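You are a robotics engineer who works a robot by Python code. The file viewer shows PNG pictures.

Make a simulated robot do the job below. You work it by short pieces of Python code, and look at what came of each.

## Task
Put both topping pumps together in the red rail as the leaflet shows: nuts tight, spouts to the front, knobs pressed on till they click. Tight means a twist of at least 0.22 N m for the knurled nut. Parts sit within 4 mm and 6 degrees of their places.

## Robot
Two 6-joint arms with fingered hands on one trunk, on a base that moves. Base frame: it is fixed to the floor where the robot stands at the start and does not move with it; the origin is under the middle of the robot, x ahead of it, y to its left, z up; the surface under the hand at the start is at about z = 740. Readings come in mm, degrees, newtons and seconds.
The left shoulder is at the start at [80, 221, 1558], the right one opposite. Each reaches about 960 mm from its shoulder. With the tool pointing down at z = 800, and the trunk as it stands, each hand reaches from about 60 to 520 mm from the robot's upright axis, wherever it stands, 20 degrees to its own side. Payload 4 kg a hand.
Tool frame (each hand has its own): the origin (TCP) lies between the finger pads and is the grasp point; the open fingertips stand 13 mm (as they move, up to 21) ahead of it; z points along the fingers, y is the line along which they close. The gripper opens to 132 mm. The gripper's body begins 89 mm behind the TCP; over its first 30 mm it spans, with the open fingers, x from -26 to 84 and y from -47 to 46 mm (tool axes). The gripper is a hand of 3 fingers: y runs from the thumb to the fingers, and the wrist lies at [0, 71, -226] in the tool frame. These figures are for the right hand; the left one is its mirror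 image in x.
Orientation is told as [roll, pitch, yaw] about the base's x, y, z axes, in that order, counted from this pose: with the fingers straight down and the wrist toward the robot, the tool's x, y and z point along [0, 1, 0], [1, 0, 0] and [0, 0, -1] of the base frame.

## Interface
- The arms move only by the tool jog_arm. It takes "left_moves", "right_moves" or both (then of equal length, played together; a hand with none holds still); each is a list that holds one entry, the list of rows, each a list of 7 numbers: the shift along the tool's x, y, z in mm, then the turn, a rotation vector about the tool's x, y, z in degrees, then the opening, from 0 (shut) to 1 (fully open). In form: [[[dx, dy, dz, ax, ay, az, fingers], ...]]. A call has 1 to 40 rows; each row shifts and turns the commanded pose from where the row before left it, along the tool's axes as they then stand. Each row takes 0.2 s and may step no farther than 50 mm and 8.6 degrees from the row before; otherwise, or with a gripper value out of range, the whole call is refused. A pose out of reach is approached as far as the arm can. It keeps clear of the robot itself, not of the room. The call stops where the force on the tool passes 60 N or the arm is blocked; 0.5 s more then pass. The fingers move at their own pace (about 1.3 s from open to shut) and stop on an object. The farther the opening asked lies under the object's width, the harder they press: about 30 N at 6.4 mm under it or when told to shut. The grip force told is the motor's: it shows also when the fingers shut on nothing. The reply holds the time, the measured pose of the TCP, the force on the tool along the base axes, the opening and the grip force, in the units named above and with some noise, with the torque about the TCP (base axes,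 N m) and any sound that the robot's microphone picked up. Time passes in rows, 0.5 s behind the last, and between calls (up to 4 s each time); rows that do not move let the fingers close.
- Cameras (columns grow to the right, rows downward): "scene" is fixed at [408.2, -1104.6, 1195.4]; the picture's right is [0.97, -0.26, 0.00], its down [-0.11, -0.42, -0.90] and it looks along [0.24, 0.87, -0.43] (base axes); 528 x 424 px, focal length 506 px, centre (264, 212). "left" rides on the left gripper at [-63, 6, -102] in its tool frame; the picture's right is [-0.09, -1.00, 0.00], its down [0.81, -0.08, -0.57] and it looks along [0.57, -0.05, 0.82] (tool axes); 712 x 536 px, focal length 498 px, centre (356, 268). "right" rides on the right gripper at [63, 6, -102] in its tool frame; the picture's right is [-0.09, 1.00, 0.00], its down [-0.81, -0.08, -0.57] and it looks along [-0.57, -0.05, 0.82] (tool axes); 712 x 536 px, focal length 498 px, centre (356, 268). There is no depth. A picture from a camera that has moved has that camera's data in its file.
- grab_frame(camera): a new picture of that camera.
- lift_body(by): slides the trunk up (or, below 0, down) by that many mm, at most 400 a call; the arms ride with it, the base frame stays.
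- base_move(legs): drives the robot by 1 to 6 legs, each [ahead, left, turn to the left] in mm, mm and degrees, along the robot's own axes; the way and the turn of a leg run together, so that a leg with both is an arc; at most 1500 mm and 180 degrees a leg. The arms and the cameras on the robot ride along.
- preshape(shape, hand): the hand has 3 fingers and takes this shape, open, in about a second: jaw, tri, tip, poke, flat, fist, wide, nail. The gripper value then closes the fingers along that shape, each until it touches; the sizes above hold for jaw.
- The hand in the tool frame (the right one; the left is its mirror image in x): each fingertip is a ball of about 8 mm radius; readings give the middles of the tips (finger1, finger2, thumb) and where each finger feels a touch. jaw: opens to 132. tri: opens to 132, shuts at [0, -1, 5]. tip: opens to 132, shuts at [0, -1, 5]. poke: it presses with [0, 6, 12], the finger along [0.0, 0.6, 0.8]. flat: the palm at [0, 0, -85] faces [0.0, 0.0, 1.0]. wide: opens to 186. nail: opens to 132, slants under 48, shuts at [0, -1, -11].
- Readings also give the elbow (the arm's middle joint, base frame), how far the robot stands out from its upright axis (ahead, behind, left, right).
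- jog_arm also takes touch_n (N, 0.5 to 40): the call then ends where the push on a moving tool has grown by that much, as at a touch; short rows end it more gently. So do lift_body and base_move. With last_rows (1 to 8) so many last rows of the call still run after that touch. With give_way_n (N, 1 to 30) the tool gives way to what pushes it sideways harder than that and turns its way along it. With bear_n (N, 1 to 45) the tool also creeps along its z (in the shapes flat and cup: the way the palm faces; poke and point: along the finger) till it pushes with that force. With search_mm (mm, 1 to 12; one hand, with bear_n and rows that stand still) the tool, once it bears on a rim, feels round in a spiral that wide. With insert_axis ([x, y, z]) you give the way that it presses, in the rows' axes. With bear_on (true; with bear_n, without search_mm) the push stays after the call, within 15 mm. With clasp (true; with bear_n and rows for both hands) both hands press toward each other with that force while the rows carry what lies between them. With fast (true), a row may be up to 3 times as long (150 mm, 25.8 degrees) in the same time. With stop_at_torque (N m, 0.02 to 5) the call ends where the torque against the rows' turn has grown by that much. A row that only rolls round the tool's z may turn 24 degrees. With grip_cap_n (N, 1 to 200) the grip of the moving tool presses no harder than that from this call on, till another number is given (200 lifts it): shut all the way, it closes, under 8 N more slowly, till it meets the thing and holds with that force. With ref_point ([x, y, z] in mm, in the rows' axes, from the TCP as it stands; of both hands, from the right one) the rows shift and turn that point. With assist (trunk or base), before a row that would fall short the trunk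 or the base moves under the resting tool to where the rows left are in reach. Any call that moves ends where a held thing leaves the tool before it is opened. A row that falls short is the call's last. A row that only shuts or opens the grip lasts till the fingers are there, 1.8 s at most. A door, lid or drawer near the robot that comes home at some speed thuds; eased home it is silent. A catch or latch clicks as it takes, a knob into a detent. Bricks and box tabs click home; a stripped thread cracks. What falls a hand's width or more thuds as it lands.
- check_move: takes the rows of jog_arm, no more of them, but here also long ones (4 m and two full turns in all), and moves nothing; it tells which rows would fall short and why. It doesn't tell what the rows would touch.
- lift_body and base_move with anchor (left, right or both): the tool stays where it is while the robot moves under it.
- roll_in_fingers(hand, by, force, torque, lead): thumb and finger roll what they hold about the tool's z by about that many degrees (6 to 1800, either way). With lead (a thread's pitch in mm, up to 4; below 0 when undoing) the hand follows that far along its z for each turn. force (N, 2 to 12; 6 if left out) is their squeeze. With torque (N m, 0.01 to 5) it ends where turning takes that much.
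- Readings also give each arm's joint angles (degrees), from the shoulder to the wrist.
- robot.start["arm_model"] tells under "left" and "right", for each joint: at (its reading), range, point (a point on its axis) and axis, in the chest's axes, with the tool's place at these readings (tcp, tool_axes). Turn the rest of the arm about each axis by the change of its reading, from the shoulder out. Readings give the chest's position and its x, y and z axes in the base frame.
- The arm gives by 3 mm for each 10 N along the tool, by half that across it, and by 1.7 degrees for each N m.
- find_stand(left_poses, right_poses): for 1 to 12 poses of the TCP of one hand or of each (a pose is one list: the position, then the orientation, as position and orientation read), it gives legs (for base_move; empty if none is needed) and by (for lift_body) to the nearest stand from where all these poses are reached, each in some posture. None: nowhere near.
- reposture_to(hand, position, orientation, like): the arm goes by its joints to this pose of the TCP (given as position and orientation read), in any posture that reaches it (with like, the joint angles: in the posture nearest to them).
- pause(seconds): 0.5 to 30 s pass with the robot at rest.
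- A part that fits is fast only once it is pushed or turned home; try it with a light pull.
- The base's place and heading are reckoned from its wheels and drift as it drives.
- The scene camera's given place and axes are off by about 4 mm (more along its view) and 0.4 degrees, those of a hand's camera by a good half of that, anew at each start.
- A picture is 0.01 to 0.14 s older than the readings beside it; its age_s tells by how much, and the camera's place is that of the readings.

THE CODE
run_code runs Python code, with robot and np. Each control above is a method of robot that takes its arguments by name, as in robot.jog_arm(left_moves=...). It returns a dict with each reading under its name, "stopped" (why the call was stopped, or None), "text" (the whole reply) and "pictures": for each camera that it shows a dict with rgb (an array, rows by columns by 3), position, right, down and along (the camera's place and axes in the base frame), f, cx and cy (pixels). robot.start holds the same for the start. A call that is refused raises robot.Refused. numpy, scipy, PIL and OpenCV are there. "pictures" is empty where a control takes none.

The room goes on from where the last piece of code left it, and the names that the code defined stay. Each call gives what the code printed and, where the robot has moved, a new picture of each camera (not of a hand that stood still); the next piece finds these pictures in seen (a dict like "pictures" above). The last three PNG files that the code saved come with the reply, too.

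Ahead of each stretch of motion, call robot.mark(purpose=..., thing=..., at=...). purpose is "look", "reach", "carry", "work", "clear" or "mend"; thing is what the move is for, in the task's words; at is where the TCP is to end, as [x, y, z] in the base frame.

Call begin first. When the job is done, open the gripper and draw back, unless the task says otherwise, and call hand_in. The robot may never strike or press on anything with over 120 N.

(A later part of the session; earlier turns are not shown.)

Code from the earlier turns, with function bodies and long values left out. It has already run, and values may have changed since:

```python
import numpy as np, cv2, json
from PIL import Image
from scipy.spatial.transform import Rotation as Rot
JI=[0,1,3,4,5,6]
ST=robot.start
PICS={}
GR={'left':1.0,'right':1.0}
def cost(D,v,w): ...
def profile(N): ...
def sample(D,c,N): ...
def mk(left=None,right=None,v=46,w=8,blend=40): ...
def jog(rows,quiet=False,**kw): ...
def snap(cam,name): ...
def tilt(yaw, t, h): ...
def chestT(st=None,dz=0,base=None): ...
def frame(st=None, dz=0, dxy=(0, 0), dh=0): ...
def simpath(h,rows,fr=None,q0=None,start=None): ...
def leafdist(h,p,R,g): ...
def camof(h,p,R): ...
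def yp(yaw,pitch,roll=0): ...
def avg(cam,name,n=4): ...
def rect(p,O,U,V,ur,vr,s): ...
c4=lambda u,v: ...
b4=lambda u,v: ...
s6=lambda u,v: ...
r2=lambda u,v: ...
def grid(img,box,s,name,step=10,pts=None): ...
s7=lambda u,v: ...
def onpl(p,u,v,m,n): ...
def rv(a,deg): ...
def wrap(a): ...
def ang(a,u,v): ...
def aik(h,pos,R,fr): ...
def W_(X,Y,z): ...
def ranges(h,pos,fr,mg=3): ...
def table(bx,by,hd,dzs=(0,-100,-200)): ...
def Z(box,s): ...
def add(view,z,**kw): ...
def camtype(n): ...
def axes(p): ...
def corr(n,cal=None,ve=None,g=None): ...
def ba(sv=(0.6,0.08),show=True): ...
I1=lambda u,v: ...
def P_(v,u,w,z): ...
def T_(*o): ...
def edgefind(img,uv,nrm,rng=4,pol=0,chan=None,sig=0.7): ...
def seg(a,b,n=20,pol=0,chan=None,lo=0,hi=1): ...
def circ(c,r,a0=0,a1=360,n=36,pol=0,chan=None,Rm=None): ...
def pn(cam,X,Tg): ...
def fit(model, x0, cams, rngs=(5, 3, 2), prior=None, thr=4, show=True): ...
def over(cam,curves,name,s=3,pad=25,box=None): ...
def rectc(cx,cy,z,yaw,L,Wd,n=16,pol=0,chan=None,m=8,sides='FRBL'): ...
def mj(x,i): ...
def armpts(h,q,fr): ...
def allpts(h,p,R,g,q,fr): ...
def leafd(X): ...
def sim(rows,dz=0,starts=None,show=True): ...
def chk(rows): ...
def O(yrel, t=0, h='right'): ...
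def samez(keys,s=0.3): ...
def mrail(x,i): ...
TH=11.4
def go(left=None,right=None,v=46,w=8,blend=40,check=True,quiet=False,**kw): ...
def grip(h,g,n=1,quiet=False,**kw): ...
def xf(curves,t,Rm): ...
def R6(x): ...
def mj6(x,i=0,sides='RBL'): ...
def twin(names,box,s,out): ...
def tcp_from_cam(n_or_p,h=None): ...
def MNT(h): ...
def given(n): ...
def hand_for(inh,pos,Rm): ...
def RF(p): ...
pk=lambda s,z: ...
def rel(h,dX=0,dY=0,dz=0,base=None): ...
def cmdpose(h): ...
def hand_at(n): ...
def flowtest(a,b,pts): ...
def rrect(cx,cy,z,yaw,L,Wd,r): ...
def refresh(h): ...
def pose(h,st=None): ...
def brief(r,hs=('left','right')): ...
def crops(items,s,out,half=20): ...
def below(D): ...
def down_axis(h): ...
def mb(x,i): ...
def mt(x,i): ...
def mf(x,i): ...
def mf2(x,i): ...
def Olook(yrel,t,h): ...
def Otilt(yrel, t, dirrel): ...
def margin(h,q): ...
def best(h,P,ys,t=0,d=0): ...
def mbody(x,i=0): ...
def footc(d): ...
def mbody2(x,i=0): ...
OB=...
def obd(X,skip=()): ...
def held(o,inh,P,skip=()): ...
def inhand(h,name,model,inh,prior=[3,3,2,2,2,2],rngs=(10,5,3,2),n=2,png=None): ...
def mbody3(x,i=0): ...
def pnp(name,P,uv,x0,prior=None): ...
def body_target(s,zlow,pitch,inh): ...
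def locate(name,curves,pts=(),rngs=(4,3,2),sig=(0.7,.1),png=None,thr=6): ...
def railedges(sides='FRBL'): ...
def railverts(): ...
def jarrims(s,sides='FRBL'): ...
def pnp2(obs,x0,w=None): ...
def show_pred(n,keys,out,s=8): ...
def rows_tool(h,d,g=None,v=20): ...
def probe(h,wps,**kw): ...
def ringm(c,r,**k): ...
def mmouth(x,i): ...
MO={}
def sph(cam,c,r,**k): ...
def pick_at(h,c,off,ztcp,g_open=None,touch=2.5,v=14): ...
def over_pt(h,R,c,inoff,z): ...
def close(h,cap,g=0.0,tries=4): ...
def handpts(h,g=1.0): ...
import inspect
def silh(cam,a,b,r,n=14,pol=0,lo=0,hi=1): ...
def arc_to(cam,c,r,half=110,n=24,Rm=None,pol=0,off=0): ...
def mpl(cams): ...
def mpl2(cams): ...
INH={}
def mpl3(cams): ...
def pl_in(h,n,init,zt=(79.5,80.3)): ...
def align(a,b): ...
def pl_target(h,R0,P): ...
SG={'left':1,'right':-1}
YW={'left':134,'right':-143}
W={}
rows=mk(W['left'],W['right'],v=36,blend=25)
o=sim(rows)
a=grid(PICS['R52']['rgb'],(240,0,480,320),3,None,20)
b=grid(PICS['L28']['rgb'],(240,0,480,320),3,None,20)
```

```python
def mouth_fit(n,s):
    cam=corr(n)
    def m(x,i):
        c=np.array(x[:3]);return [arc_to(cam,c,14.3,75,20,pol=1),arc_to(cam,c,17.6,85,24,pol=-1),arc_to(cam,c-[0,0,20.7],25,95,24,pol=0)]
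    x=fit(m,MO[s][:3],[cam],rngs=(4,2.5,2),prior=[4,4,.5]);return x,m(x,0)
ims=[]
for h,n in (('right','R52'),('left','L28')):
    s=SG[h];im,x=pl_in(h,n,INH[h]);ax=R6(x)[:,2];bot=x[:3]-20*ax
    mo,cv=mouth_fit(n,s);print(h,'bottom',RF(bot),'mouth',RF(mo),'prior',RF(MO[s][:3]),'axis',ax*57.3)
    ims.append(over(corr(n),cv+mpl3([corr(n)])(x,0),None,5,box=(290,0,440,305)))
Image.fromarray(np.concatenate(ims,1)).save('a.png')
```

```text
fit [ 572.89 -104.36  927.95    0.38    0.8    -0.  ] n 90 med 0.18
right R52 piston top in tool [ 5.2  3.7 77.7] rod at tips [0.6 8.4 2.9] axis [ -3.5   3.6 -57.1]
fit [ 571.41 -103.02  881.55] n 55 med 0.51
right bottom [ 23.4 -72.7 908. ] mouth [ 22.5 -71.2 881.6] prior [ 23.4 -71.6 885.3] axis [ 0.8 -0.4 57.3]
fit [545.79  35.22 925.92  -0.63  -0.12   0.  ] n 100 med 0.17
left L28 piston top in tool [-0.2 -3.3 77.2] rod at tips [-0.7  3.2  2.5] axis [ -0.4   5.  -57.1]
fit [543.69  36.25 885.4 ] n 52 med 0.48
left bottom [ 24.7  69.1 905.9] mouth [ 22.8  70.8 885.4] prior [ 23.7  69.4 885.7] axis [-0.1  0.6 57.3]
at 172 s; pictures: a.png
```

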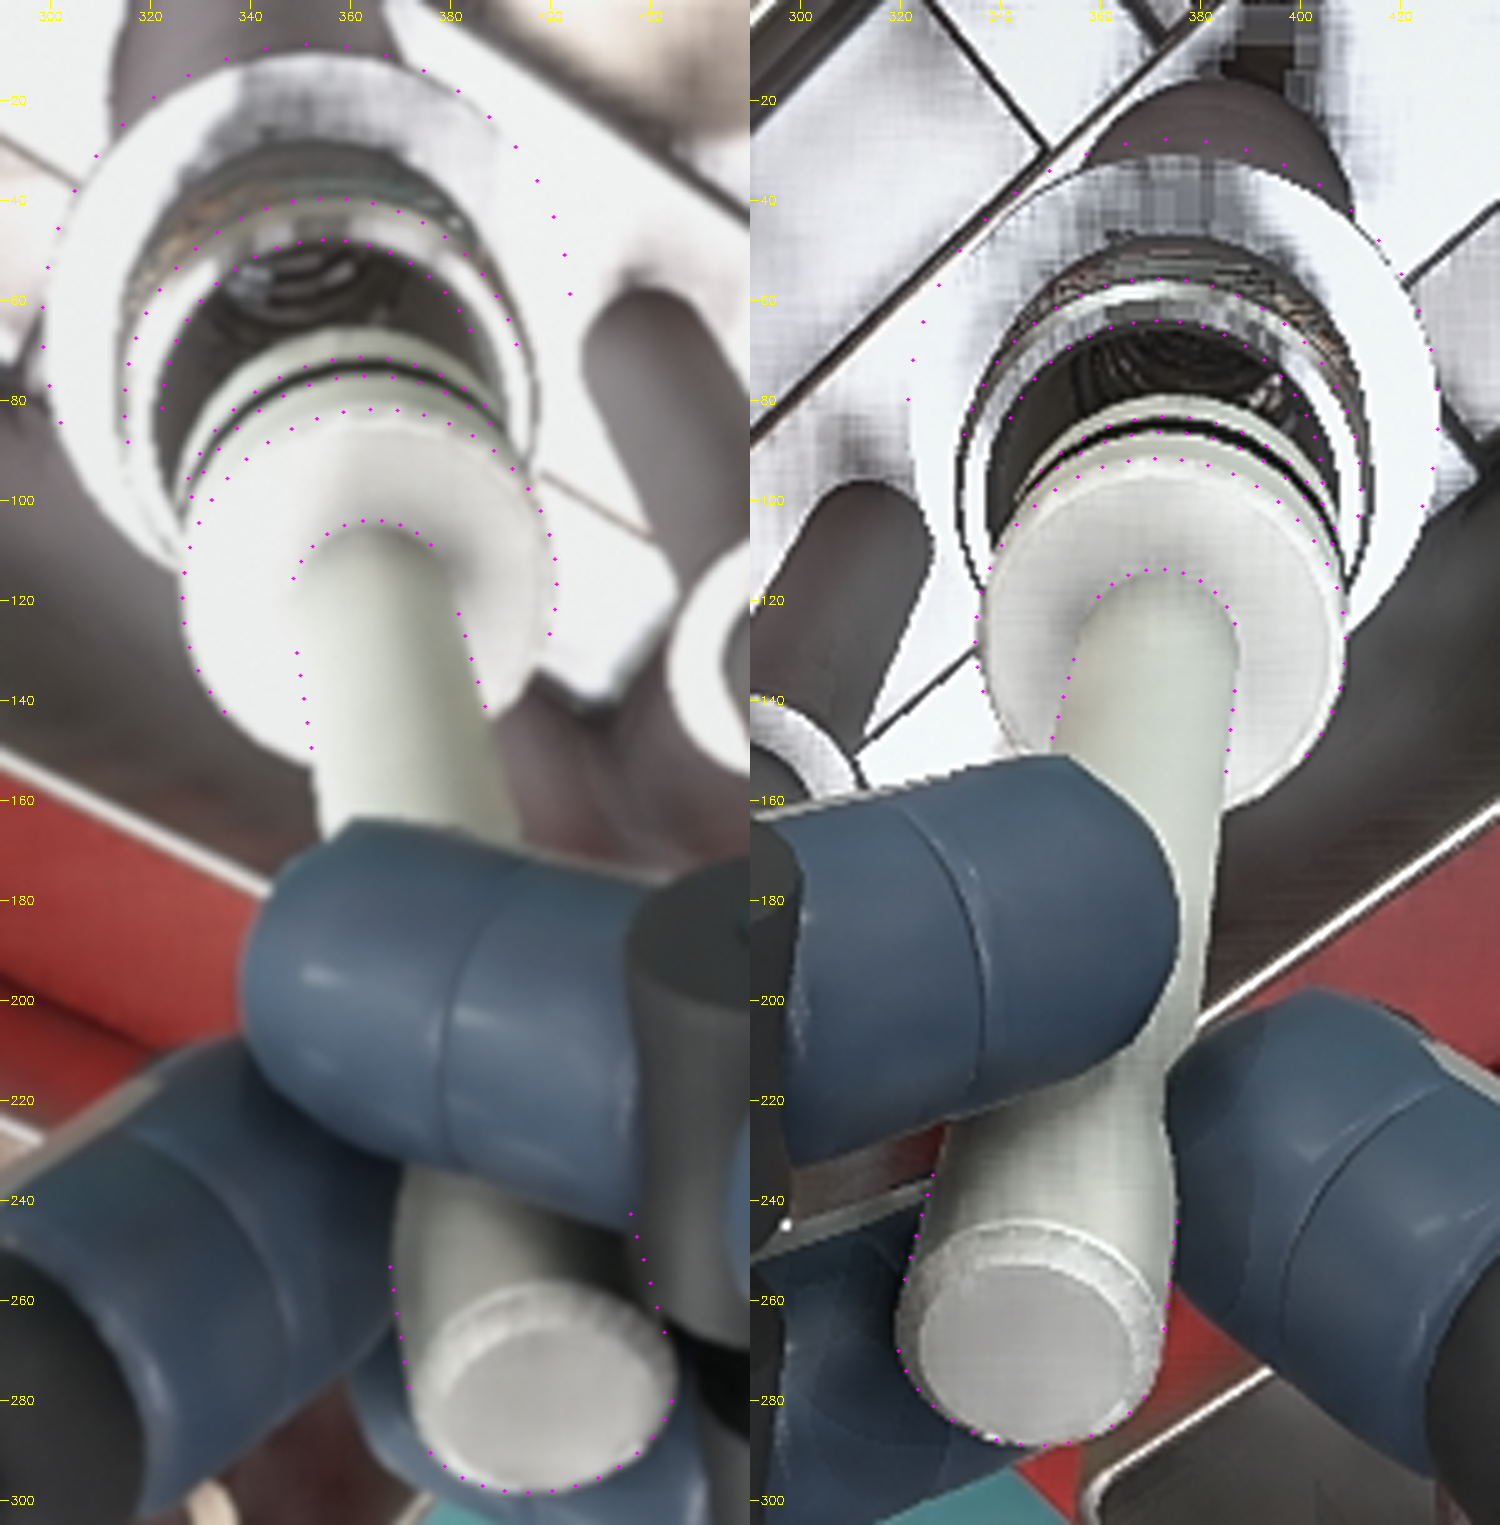

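```python
wl=[(rel('left',-1.4,2.0,-10),None),(rel('left',-1.4,2.0,-36),None)];wr=[(rel('right',0,0.3,-10),None),(rel('right',0,0.3,-38),None)]
rows=mk(wl,wr,v=5,blend=4);r=jog(rows,touch_n=2.5);print(ST['left_fingertips'],ST['right_fingertips'])
avg('right','R53',3);avg('left','L29',3)
a=grid(PICS['R53']['rgb'],(240,0,480,320),3,None,20);b=grid(PICS['L29']['rgb'],(240,0,480,320),3,None,20)
Image.fromarray(np.concatenate([a,b],1)).save('a.png')
```

```text
t 174.5 stopped: None
  left [546.6  37.4 965.9] rail [ 25.9  71.3 965.9] [  0.   -4.7 145.4] F [0.5, 0.4, -0.8] T [0.0, 0.03, 0.02] w 4.2 gf 8.7 q [-19, -11, 123, 12, -78, 159]
  right [578.9 -98.  967.2] rail [ 30.8 -67.8 967.2] [  -4.4   -3.9 -131.4] F [-0.7, 0.4, 0.7] T [-0.03, -0.03, 0.0] w 0.1 gf 7.5 q [-22, -6, 118, 15, -78, 162]
  > left_touch: [[-5.6, 4.1, 4.3], [6.4, 4.6, 3.8], [-0.2, -3.8, 3.0]]
  > right_touch: [[5.8, 7.3, 2.2], [-6.1, 8.0, 2.6], [-0.1, 1.6, 3.1]]
[[-12.3, 7.3, 3.6], [12.1, 7.5, 4.2], [-0.6, -9.3, 3.3]] [[11.6, 4.3, 3.9], [-12.0, 7.3, 4.7], [-0.7, -3.6, 3.0]]
at 174 s; pictures: scene, right, left, a.png
```

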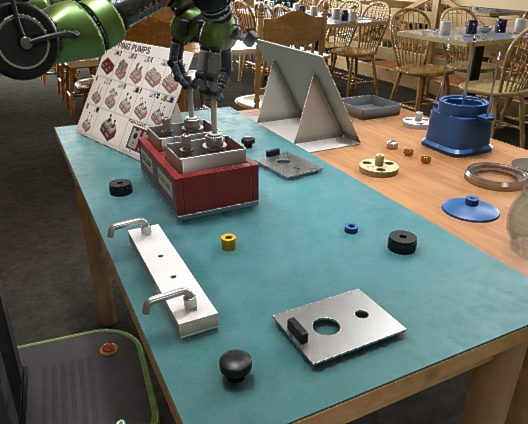

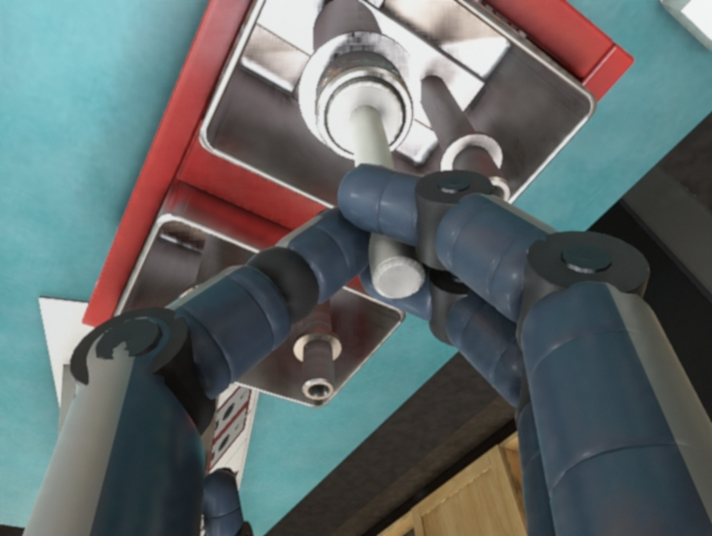

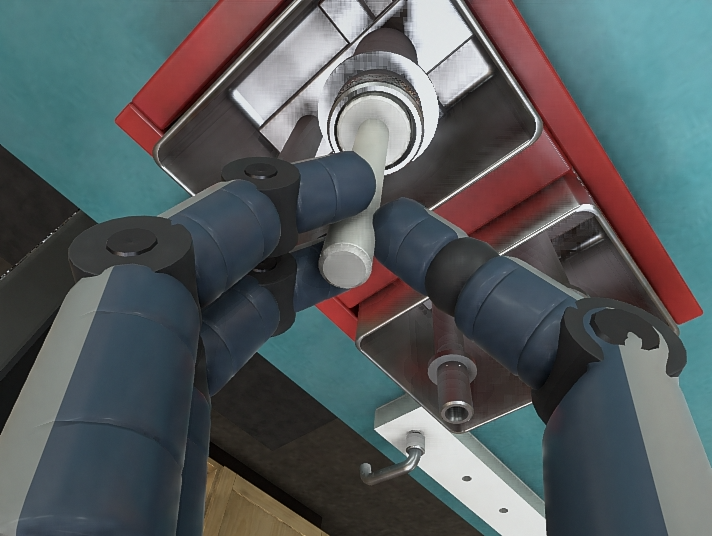

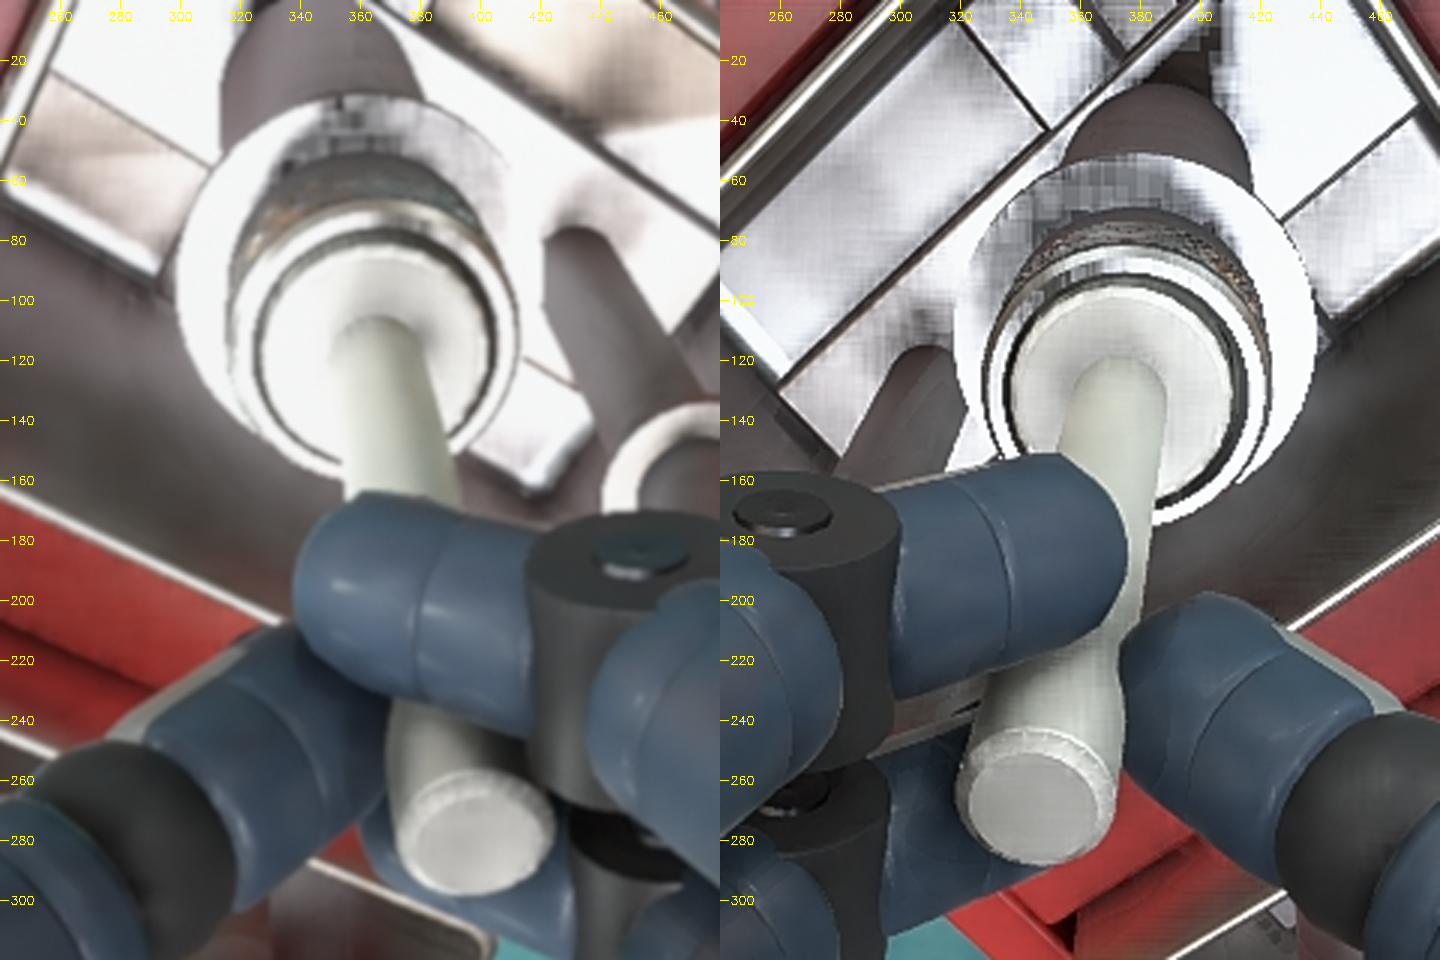

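```python
wl=[(rel('left',0,-0.5,-46),None)];wr=[(rel('right',0,0,-46),None)]
rows=mk(wl,wr,v=5,blend=4);r=jog(rows,touch_n=2.5);print(ST['left_fingertips'],ST['right_fingertips'])
avg('right','R54',3);avg('left','L30',3)
a=grid(PICS['R54']['rgb'],(240,0,480,320),3,None,20);b=grid(PICS['L30']['rgb'],(240,0,480,320),3,None,20)
Image.fromarray(np.concatenate([a,b],1)).save('a.png')
```

```text
t 177.2 stopped: stopped in row 11 (right hand): the force on the tool changed by as much as was asked; the commanded pose now lies on the row's line, as far along as the tool got
  left [546.6  35.3 929.3] rail [ 25.5  69.2 929.3] [  0.   -4.6 145.4] F [-0.1, -1.2, 0.2] T [0.0, 0.02, 0.04] w 4.6 gf 7.8 q [-19, -12, 118, 13, -72, 158]
  right [579.9 -98.6 929.5] rail [ 31.6 -68.6 929.5] [  -4.    -3.9 -131.5] F [-0.9, 0.4, -0.1] T [0.03, 0.04, -0.01] w 0.1 gf 8.3 q [-22, -7, 112, 15, -72, 160]
  > left_touch: [[-6.0, 5.8, 4.7], [6.4, 4.8, 4.1], [0.2, -2.0, 3.5]]
  > right_touch: [[5.5, 8.2, 1.0], [-6.3, 9.0, 1.3], [0.9, 2.8, 2.2]]
[[-12.3, 7.3, 3.6], [12.1, 7.5, 4.2], [0.3, -8.8, 1.9]] [[11.6, 4.3, 3.9], [-12.2, 7.1, 4.1], [0.3, -4.5, 2.1]]
at 177 s; pictures: scene, right, left, a.png
```

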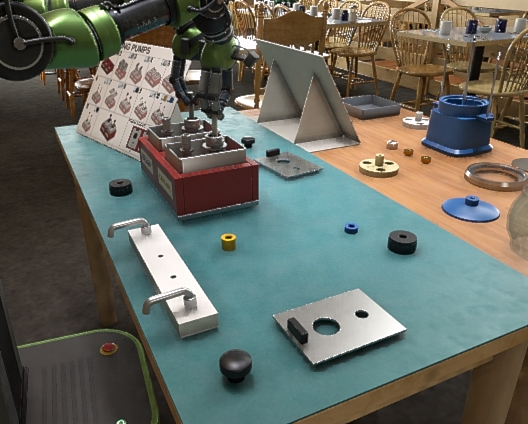

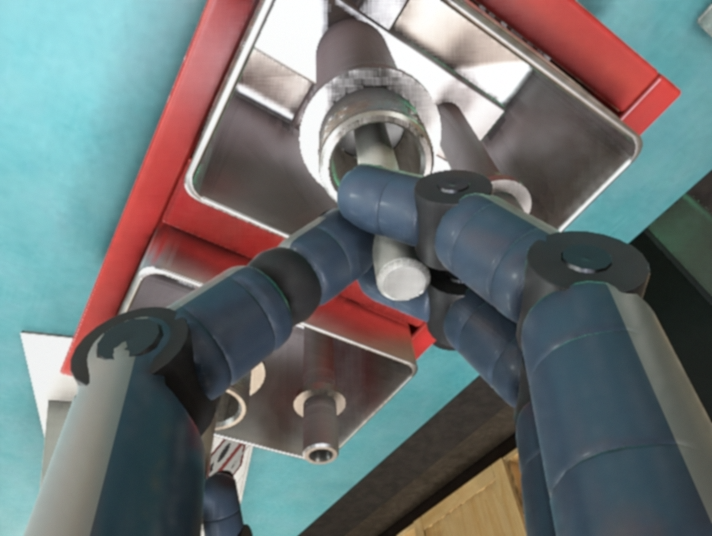

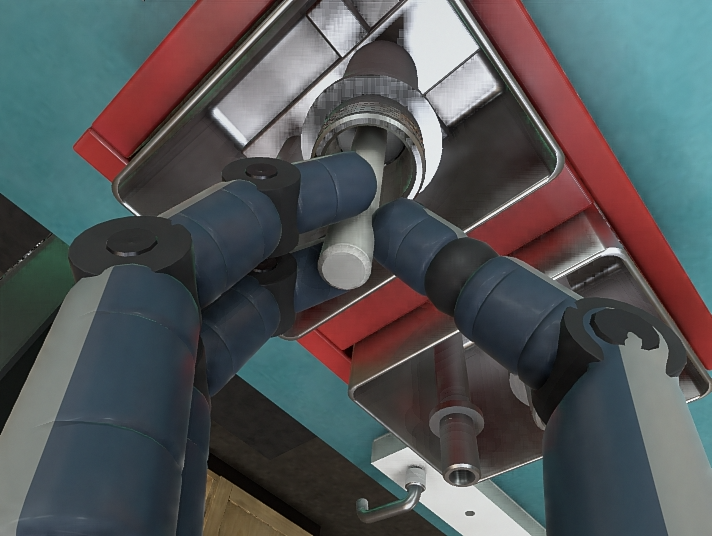

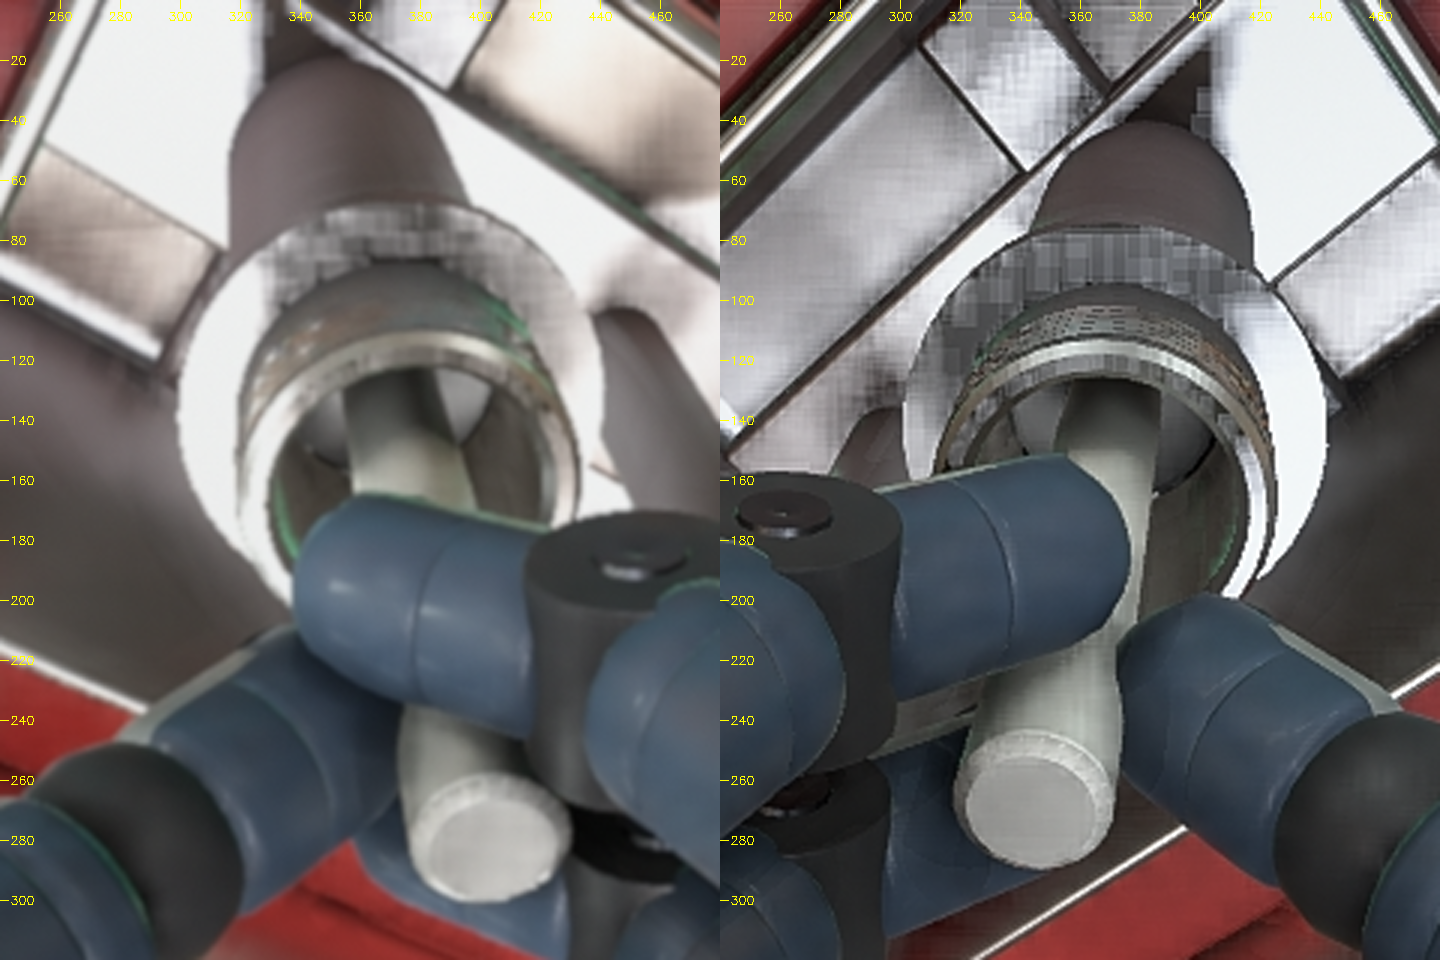

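```python
robot.mark(purpose='clear',thing='plungers',at=[float(x) for x in rel('right',dz=-4)])
rows={h:[[*(2*np.array(down_axis(h))),0,0,0,g] for g in (0.03,0.06)]+[[0,0,0,0,0,0,0.06]]*2 for h in SG}
r=jog(rows,touch_n=12);print(ST['left_fingertips'],ST['right_fingertips']);print([l for l in r['text'].split('\n') if 'mean' in l])
avg('right','R55',3);avg('left','L31',3)
a=grid(PICS['R55']['rgb'],(240,0,480,320),3,None,20);b=grid(PICS['L31']['rgb'],(240,0,480,320),3,None,20)
Image.fromarray(np.concatenate([a,b],1)).save('a.png')
```

```text
t 178.8 stopped: None
  left [546.6  36.3 925.8] rail [ 25.7  70.2 925.8] [ -0.   -4.5 145.4] F [0.2, -0.3, -0.2] T [0.0, 0.02, 0.0] w 8.2 gf 0.1 q [-19, -12, 117, 13, -71, 158]
  right [579.4 -98.8 927.5] rail [ 31.1 -68.7 927.5] [  -4.    -3.8 -131.5] F [0.2, 1.1, 4.1] T [-0.07, 0.04, 0.0] w 10.6 gf 0.0 q [-22, -7, 112, 15, -72, 160]
  > right_touch: [[6.1, 16.1, 3.5], [-5.5, 15.9, 2.8], -]
[[-12.8, 11.7, 5.7], [12.2, 11.5, 5.5], [-0.1, -12.5, 4.0]] [[11.4, 12.8, 5.7], [-11.8, 14.0, 4.9], [-0.3, -13.1, 4.0]]
['left_mean force: [0.01, -0.01, 0.0]', 'right_mean force: [0.11, 0.72, 4.4]']
at 180 s; pictures: scene, right, left, a.png
```

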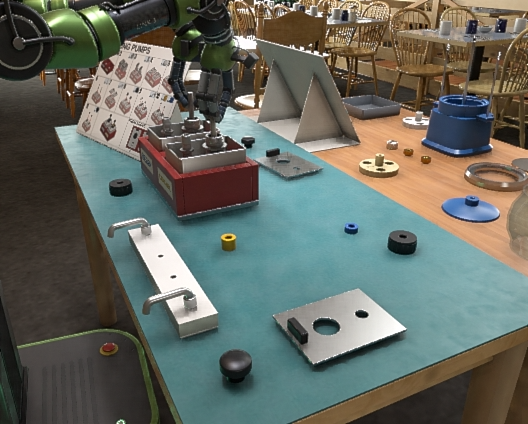

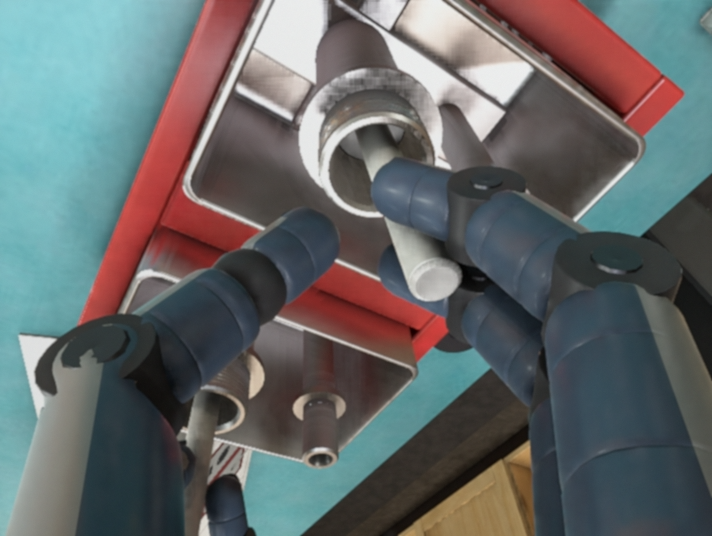

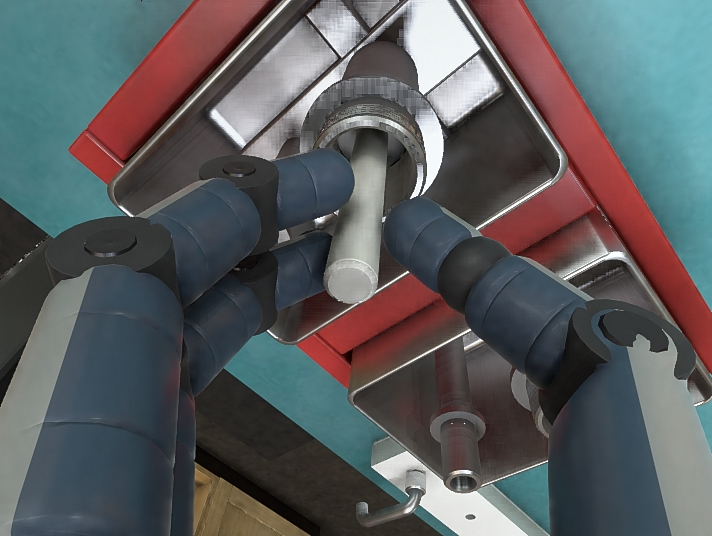

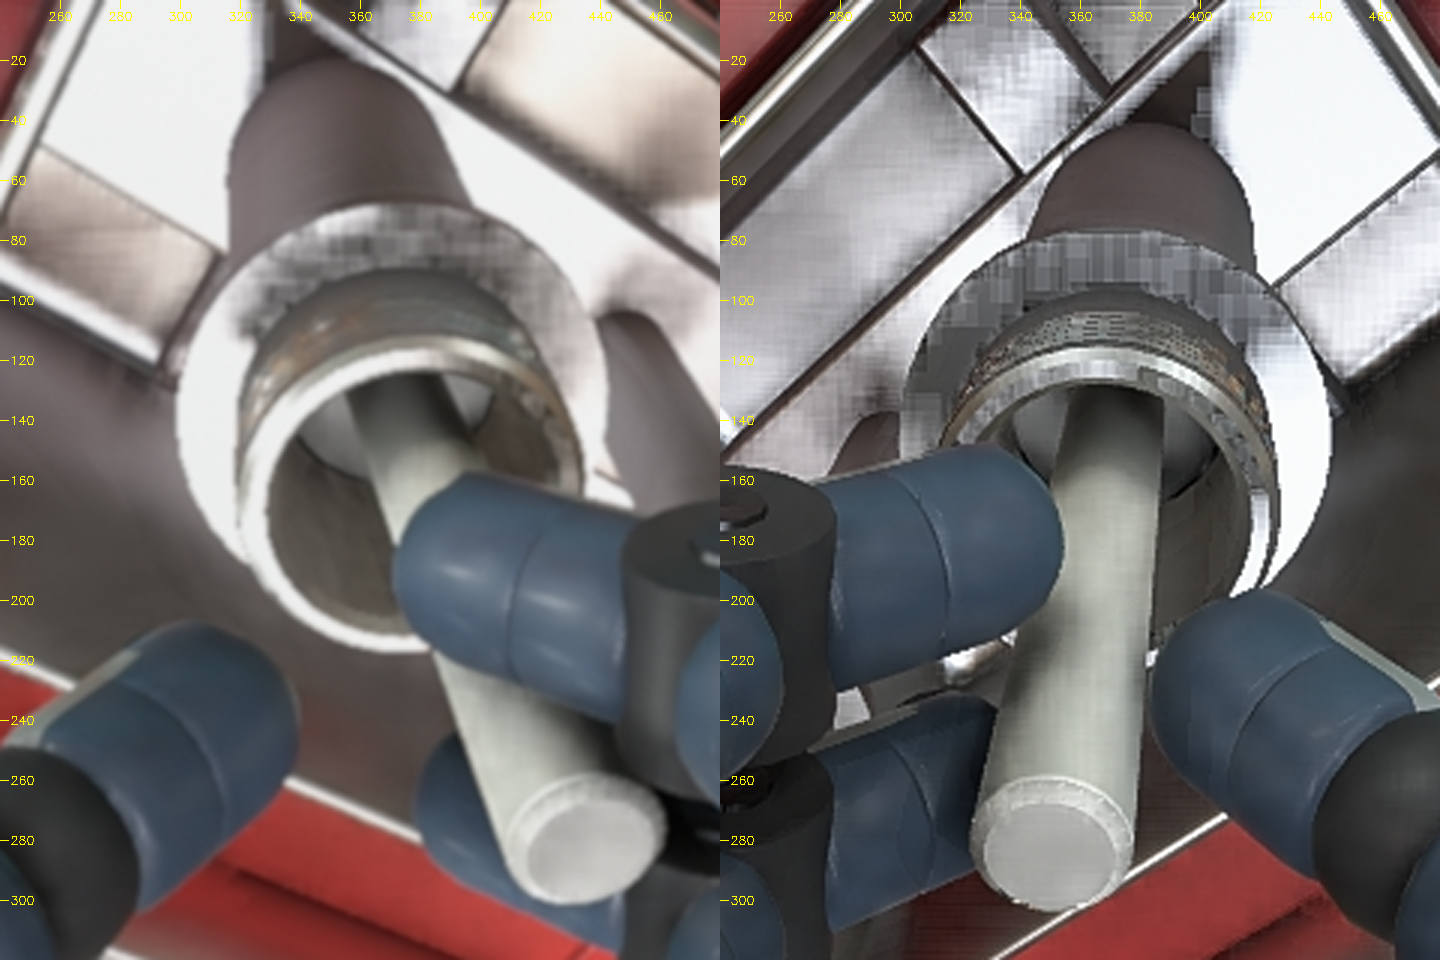

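```python
p,R=pose('right');yd=R[:,1].copy();yd[2]=0;yd/=np.linalg.norm(yd)
tgt=p+yd*3.0+[0,0,-11]
robot.mark(purpose='mend',thing='right plunger',at=[float(x) for x in tgt])
rows=mk(right=[(tgt,None)],v=3);rows['right']+= [[0,0,0,0,0,0,GR['right']]]*2
r=jog(rows,touch_n=18);print(ST['right_fingertips']);print([l for l in r['text'].split('\n') if 'mean' in l])
avg('right','R56',3)
a=grid(PICS['R55']['rgb'],(260,0,500,360),3,None,20);b=grid(PICS['R56']['rgb'],(260,0,500,360),3,None,20)
Image.fromarray(np.concatenate([a,b],1)).save('a.png')
```

```text
t 181.4 stopped: None
  right [576.7 -99.6 914.4] rail [ 28.3 -68.9 914.4] [  -4.    -3.8 -131.5] F [0.0, 0.1, -0.6] T [-0.03, -0.01, -0.02] w 8.7 gf 0.1 q [-22, -8, 111, 16, -69, 160]
  > right_touch: [[5.5, 8.9, 4.8], [-5.7, 10.0, 5.3], -]
[[12.6, 11.5, 5.0], [-12.0, 12.8, 6.0], [-0.3, -13.1, 4.0]]
['left_mean force: [0.02, 0.3, 0.16]', 'right_mean force: [-0.04, 0.02, 0.33]']
at 181 s; pictures: scene, right, a.png
```

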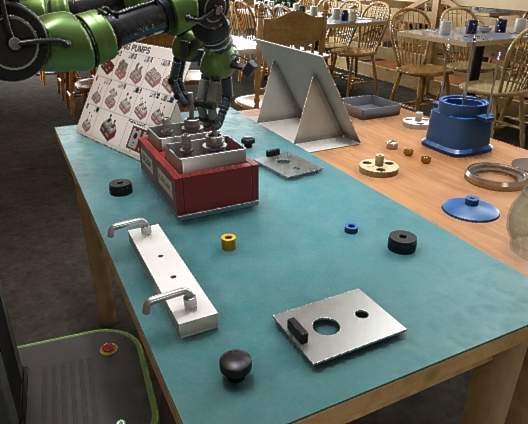

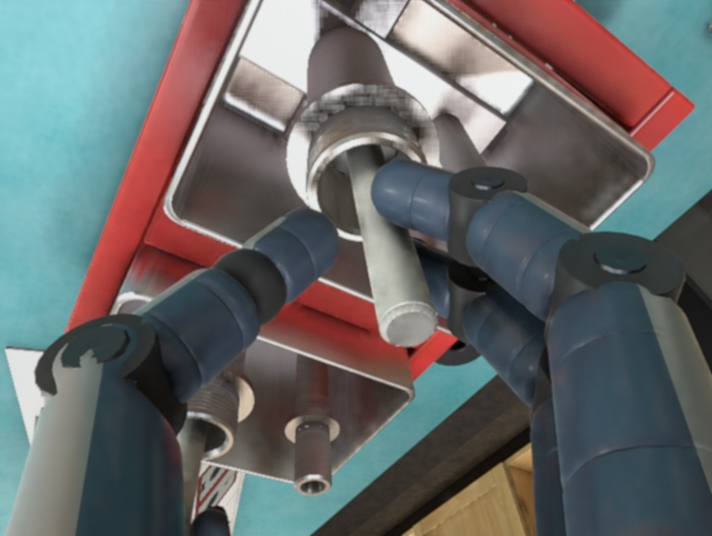

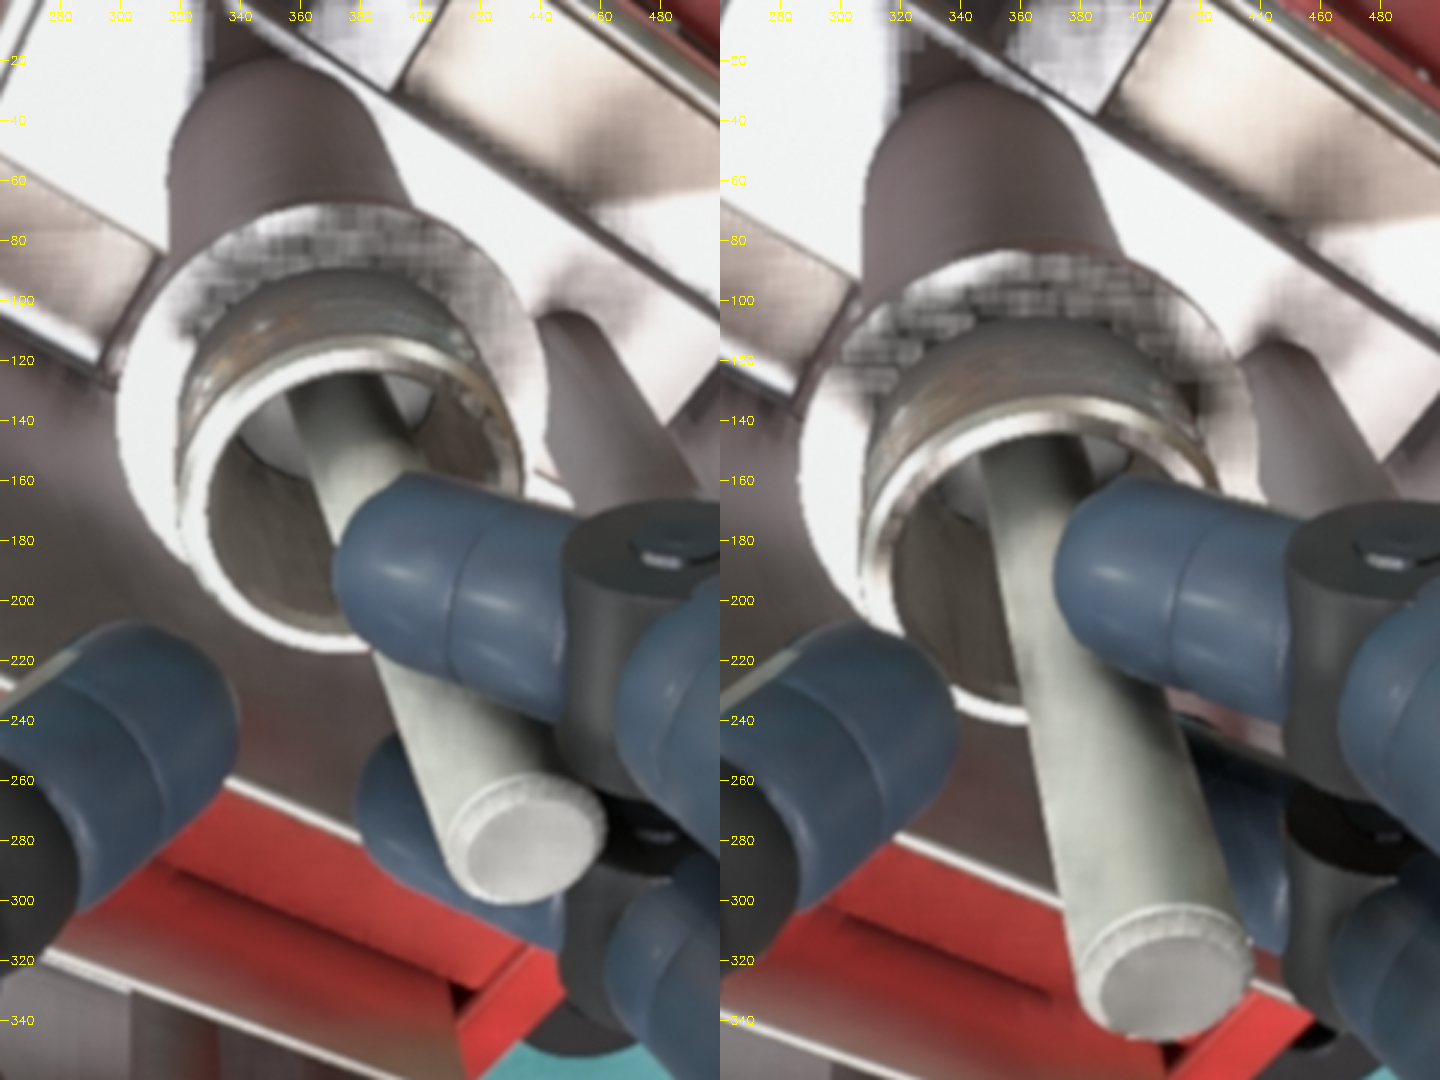

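```python
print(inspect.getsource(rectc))
# rough lid L corners from L25 / L24 / R50
for n,pts in (('L25',[(420.7,205.5),(277.5,346.5),(470,455),(423.5,336.5),(499.5,387.5)]),('L24',[(408,143),(293,267),(452,368),(410,257)]),('R50',[(134,93),(299,194),(61,268),(160.5,252),(197.5,189)]),('R47',[(134,132),(303,232),(52,304)])):
    print(n,[RF(P_(n,u,v,749))[:2].round(1).tolist() for u,v in pts])
print(RF(T_(('L25',(423.5,336.5)),('R50',(160.5,252)))) if 1 else 0)
a=grid(PICS['L25']['rgb'],(260,190,600,470),3,'a.png',20);b=grid(PICS['R50']['rgb'],(40,80,320,330),3,'b.png',20)
```

```text
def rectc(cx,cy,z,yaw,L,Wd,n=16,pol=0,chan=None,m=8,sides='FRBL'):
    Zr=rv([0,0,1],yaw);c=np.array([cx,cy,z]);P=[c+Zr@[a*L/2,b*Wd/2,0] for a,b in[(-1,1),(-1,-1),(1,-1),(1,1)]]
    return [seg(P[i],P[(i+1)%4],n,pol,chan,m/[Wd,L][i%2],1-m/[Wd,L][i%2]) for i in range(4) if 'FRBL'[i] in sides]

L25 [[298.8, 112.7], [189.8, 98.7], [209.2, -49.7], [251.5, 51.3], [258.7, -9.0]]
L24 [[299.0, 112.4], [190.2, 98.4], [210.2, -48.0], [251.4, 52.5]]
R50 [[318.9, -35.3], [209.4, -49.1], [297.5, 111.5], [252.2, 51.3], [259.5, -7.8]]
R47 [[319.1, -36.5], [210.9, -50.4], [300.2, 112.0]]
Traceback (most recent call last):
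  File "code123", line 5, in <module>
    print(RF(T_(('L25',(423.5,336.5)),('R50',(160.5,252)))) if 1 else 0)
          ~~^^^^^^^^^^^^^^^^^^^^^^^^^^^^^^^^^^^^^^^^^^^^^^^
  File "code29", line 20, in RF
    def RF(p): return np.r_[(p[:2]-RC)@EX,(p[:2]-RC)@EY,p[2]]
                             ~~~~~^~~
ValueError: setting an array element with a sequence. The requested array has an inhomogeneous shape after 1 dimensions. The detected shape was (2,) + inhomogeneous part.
at 181 s; pictures: none, as the robot has not moved
```

```python
LID=dict(L=149.5,W=110,xb=21.0,xs=-39.3,rb=19,rs=10)
def lidcurves(d=LID):
    # lid frame: origin plate-top centre, +x toward the handle
    return rectc(0,0,0,0,d['L'],d['W'],n=22,m=3)+[circ([d['xb'],0,0],d['rb'],n=30),circ([d['xs'],0,0],d['rs'],n=18)]
ns=['L24','L25','L26','R50','R47'];cams=[corr(n) for n in ns]
def m(x,i):
    d=dict(L=x[4],W=x[5],xb=x[6],xs=x[7],rb=x[8],rs=x[9]);o=np.r_[x[10+2*i:12+2*i],0]
    return xf(lidcurves(d),np.array(x[:3])+o,rv([0,0,1],x[3]))
x0=np.r_[W_(254.3,31.3,749),TH+97.3,149.5,110,21,-39.3,19,10,np.zeros(10)]
x=fit(m,x0,cams,rngs=(5,3,2),prior=[5,5,3,3,3,3,3,3,2,2]+[.5]*10);print(RF(x[:3]),x[3]-TH);xl=x
over(cams[1],m(x,1),'a.png',3);over(cams[3],m(x,3),'b.png',4)
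```

```text
fit [778.81  43.62 751.97 108.7  148.51 108.81  20.13 -39.45  19.09   9.63  -0.14   1.87  -0.12   1.96  -0.31  -0.01   0.04  -1.42   1.64  -2.13] n 545 med 0.21
[254.8  31.5 752. ] 97.30451007446528
at 181 s; pictures: a.png, b.png
```

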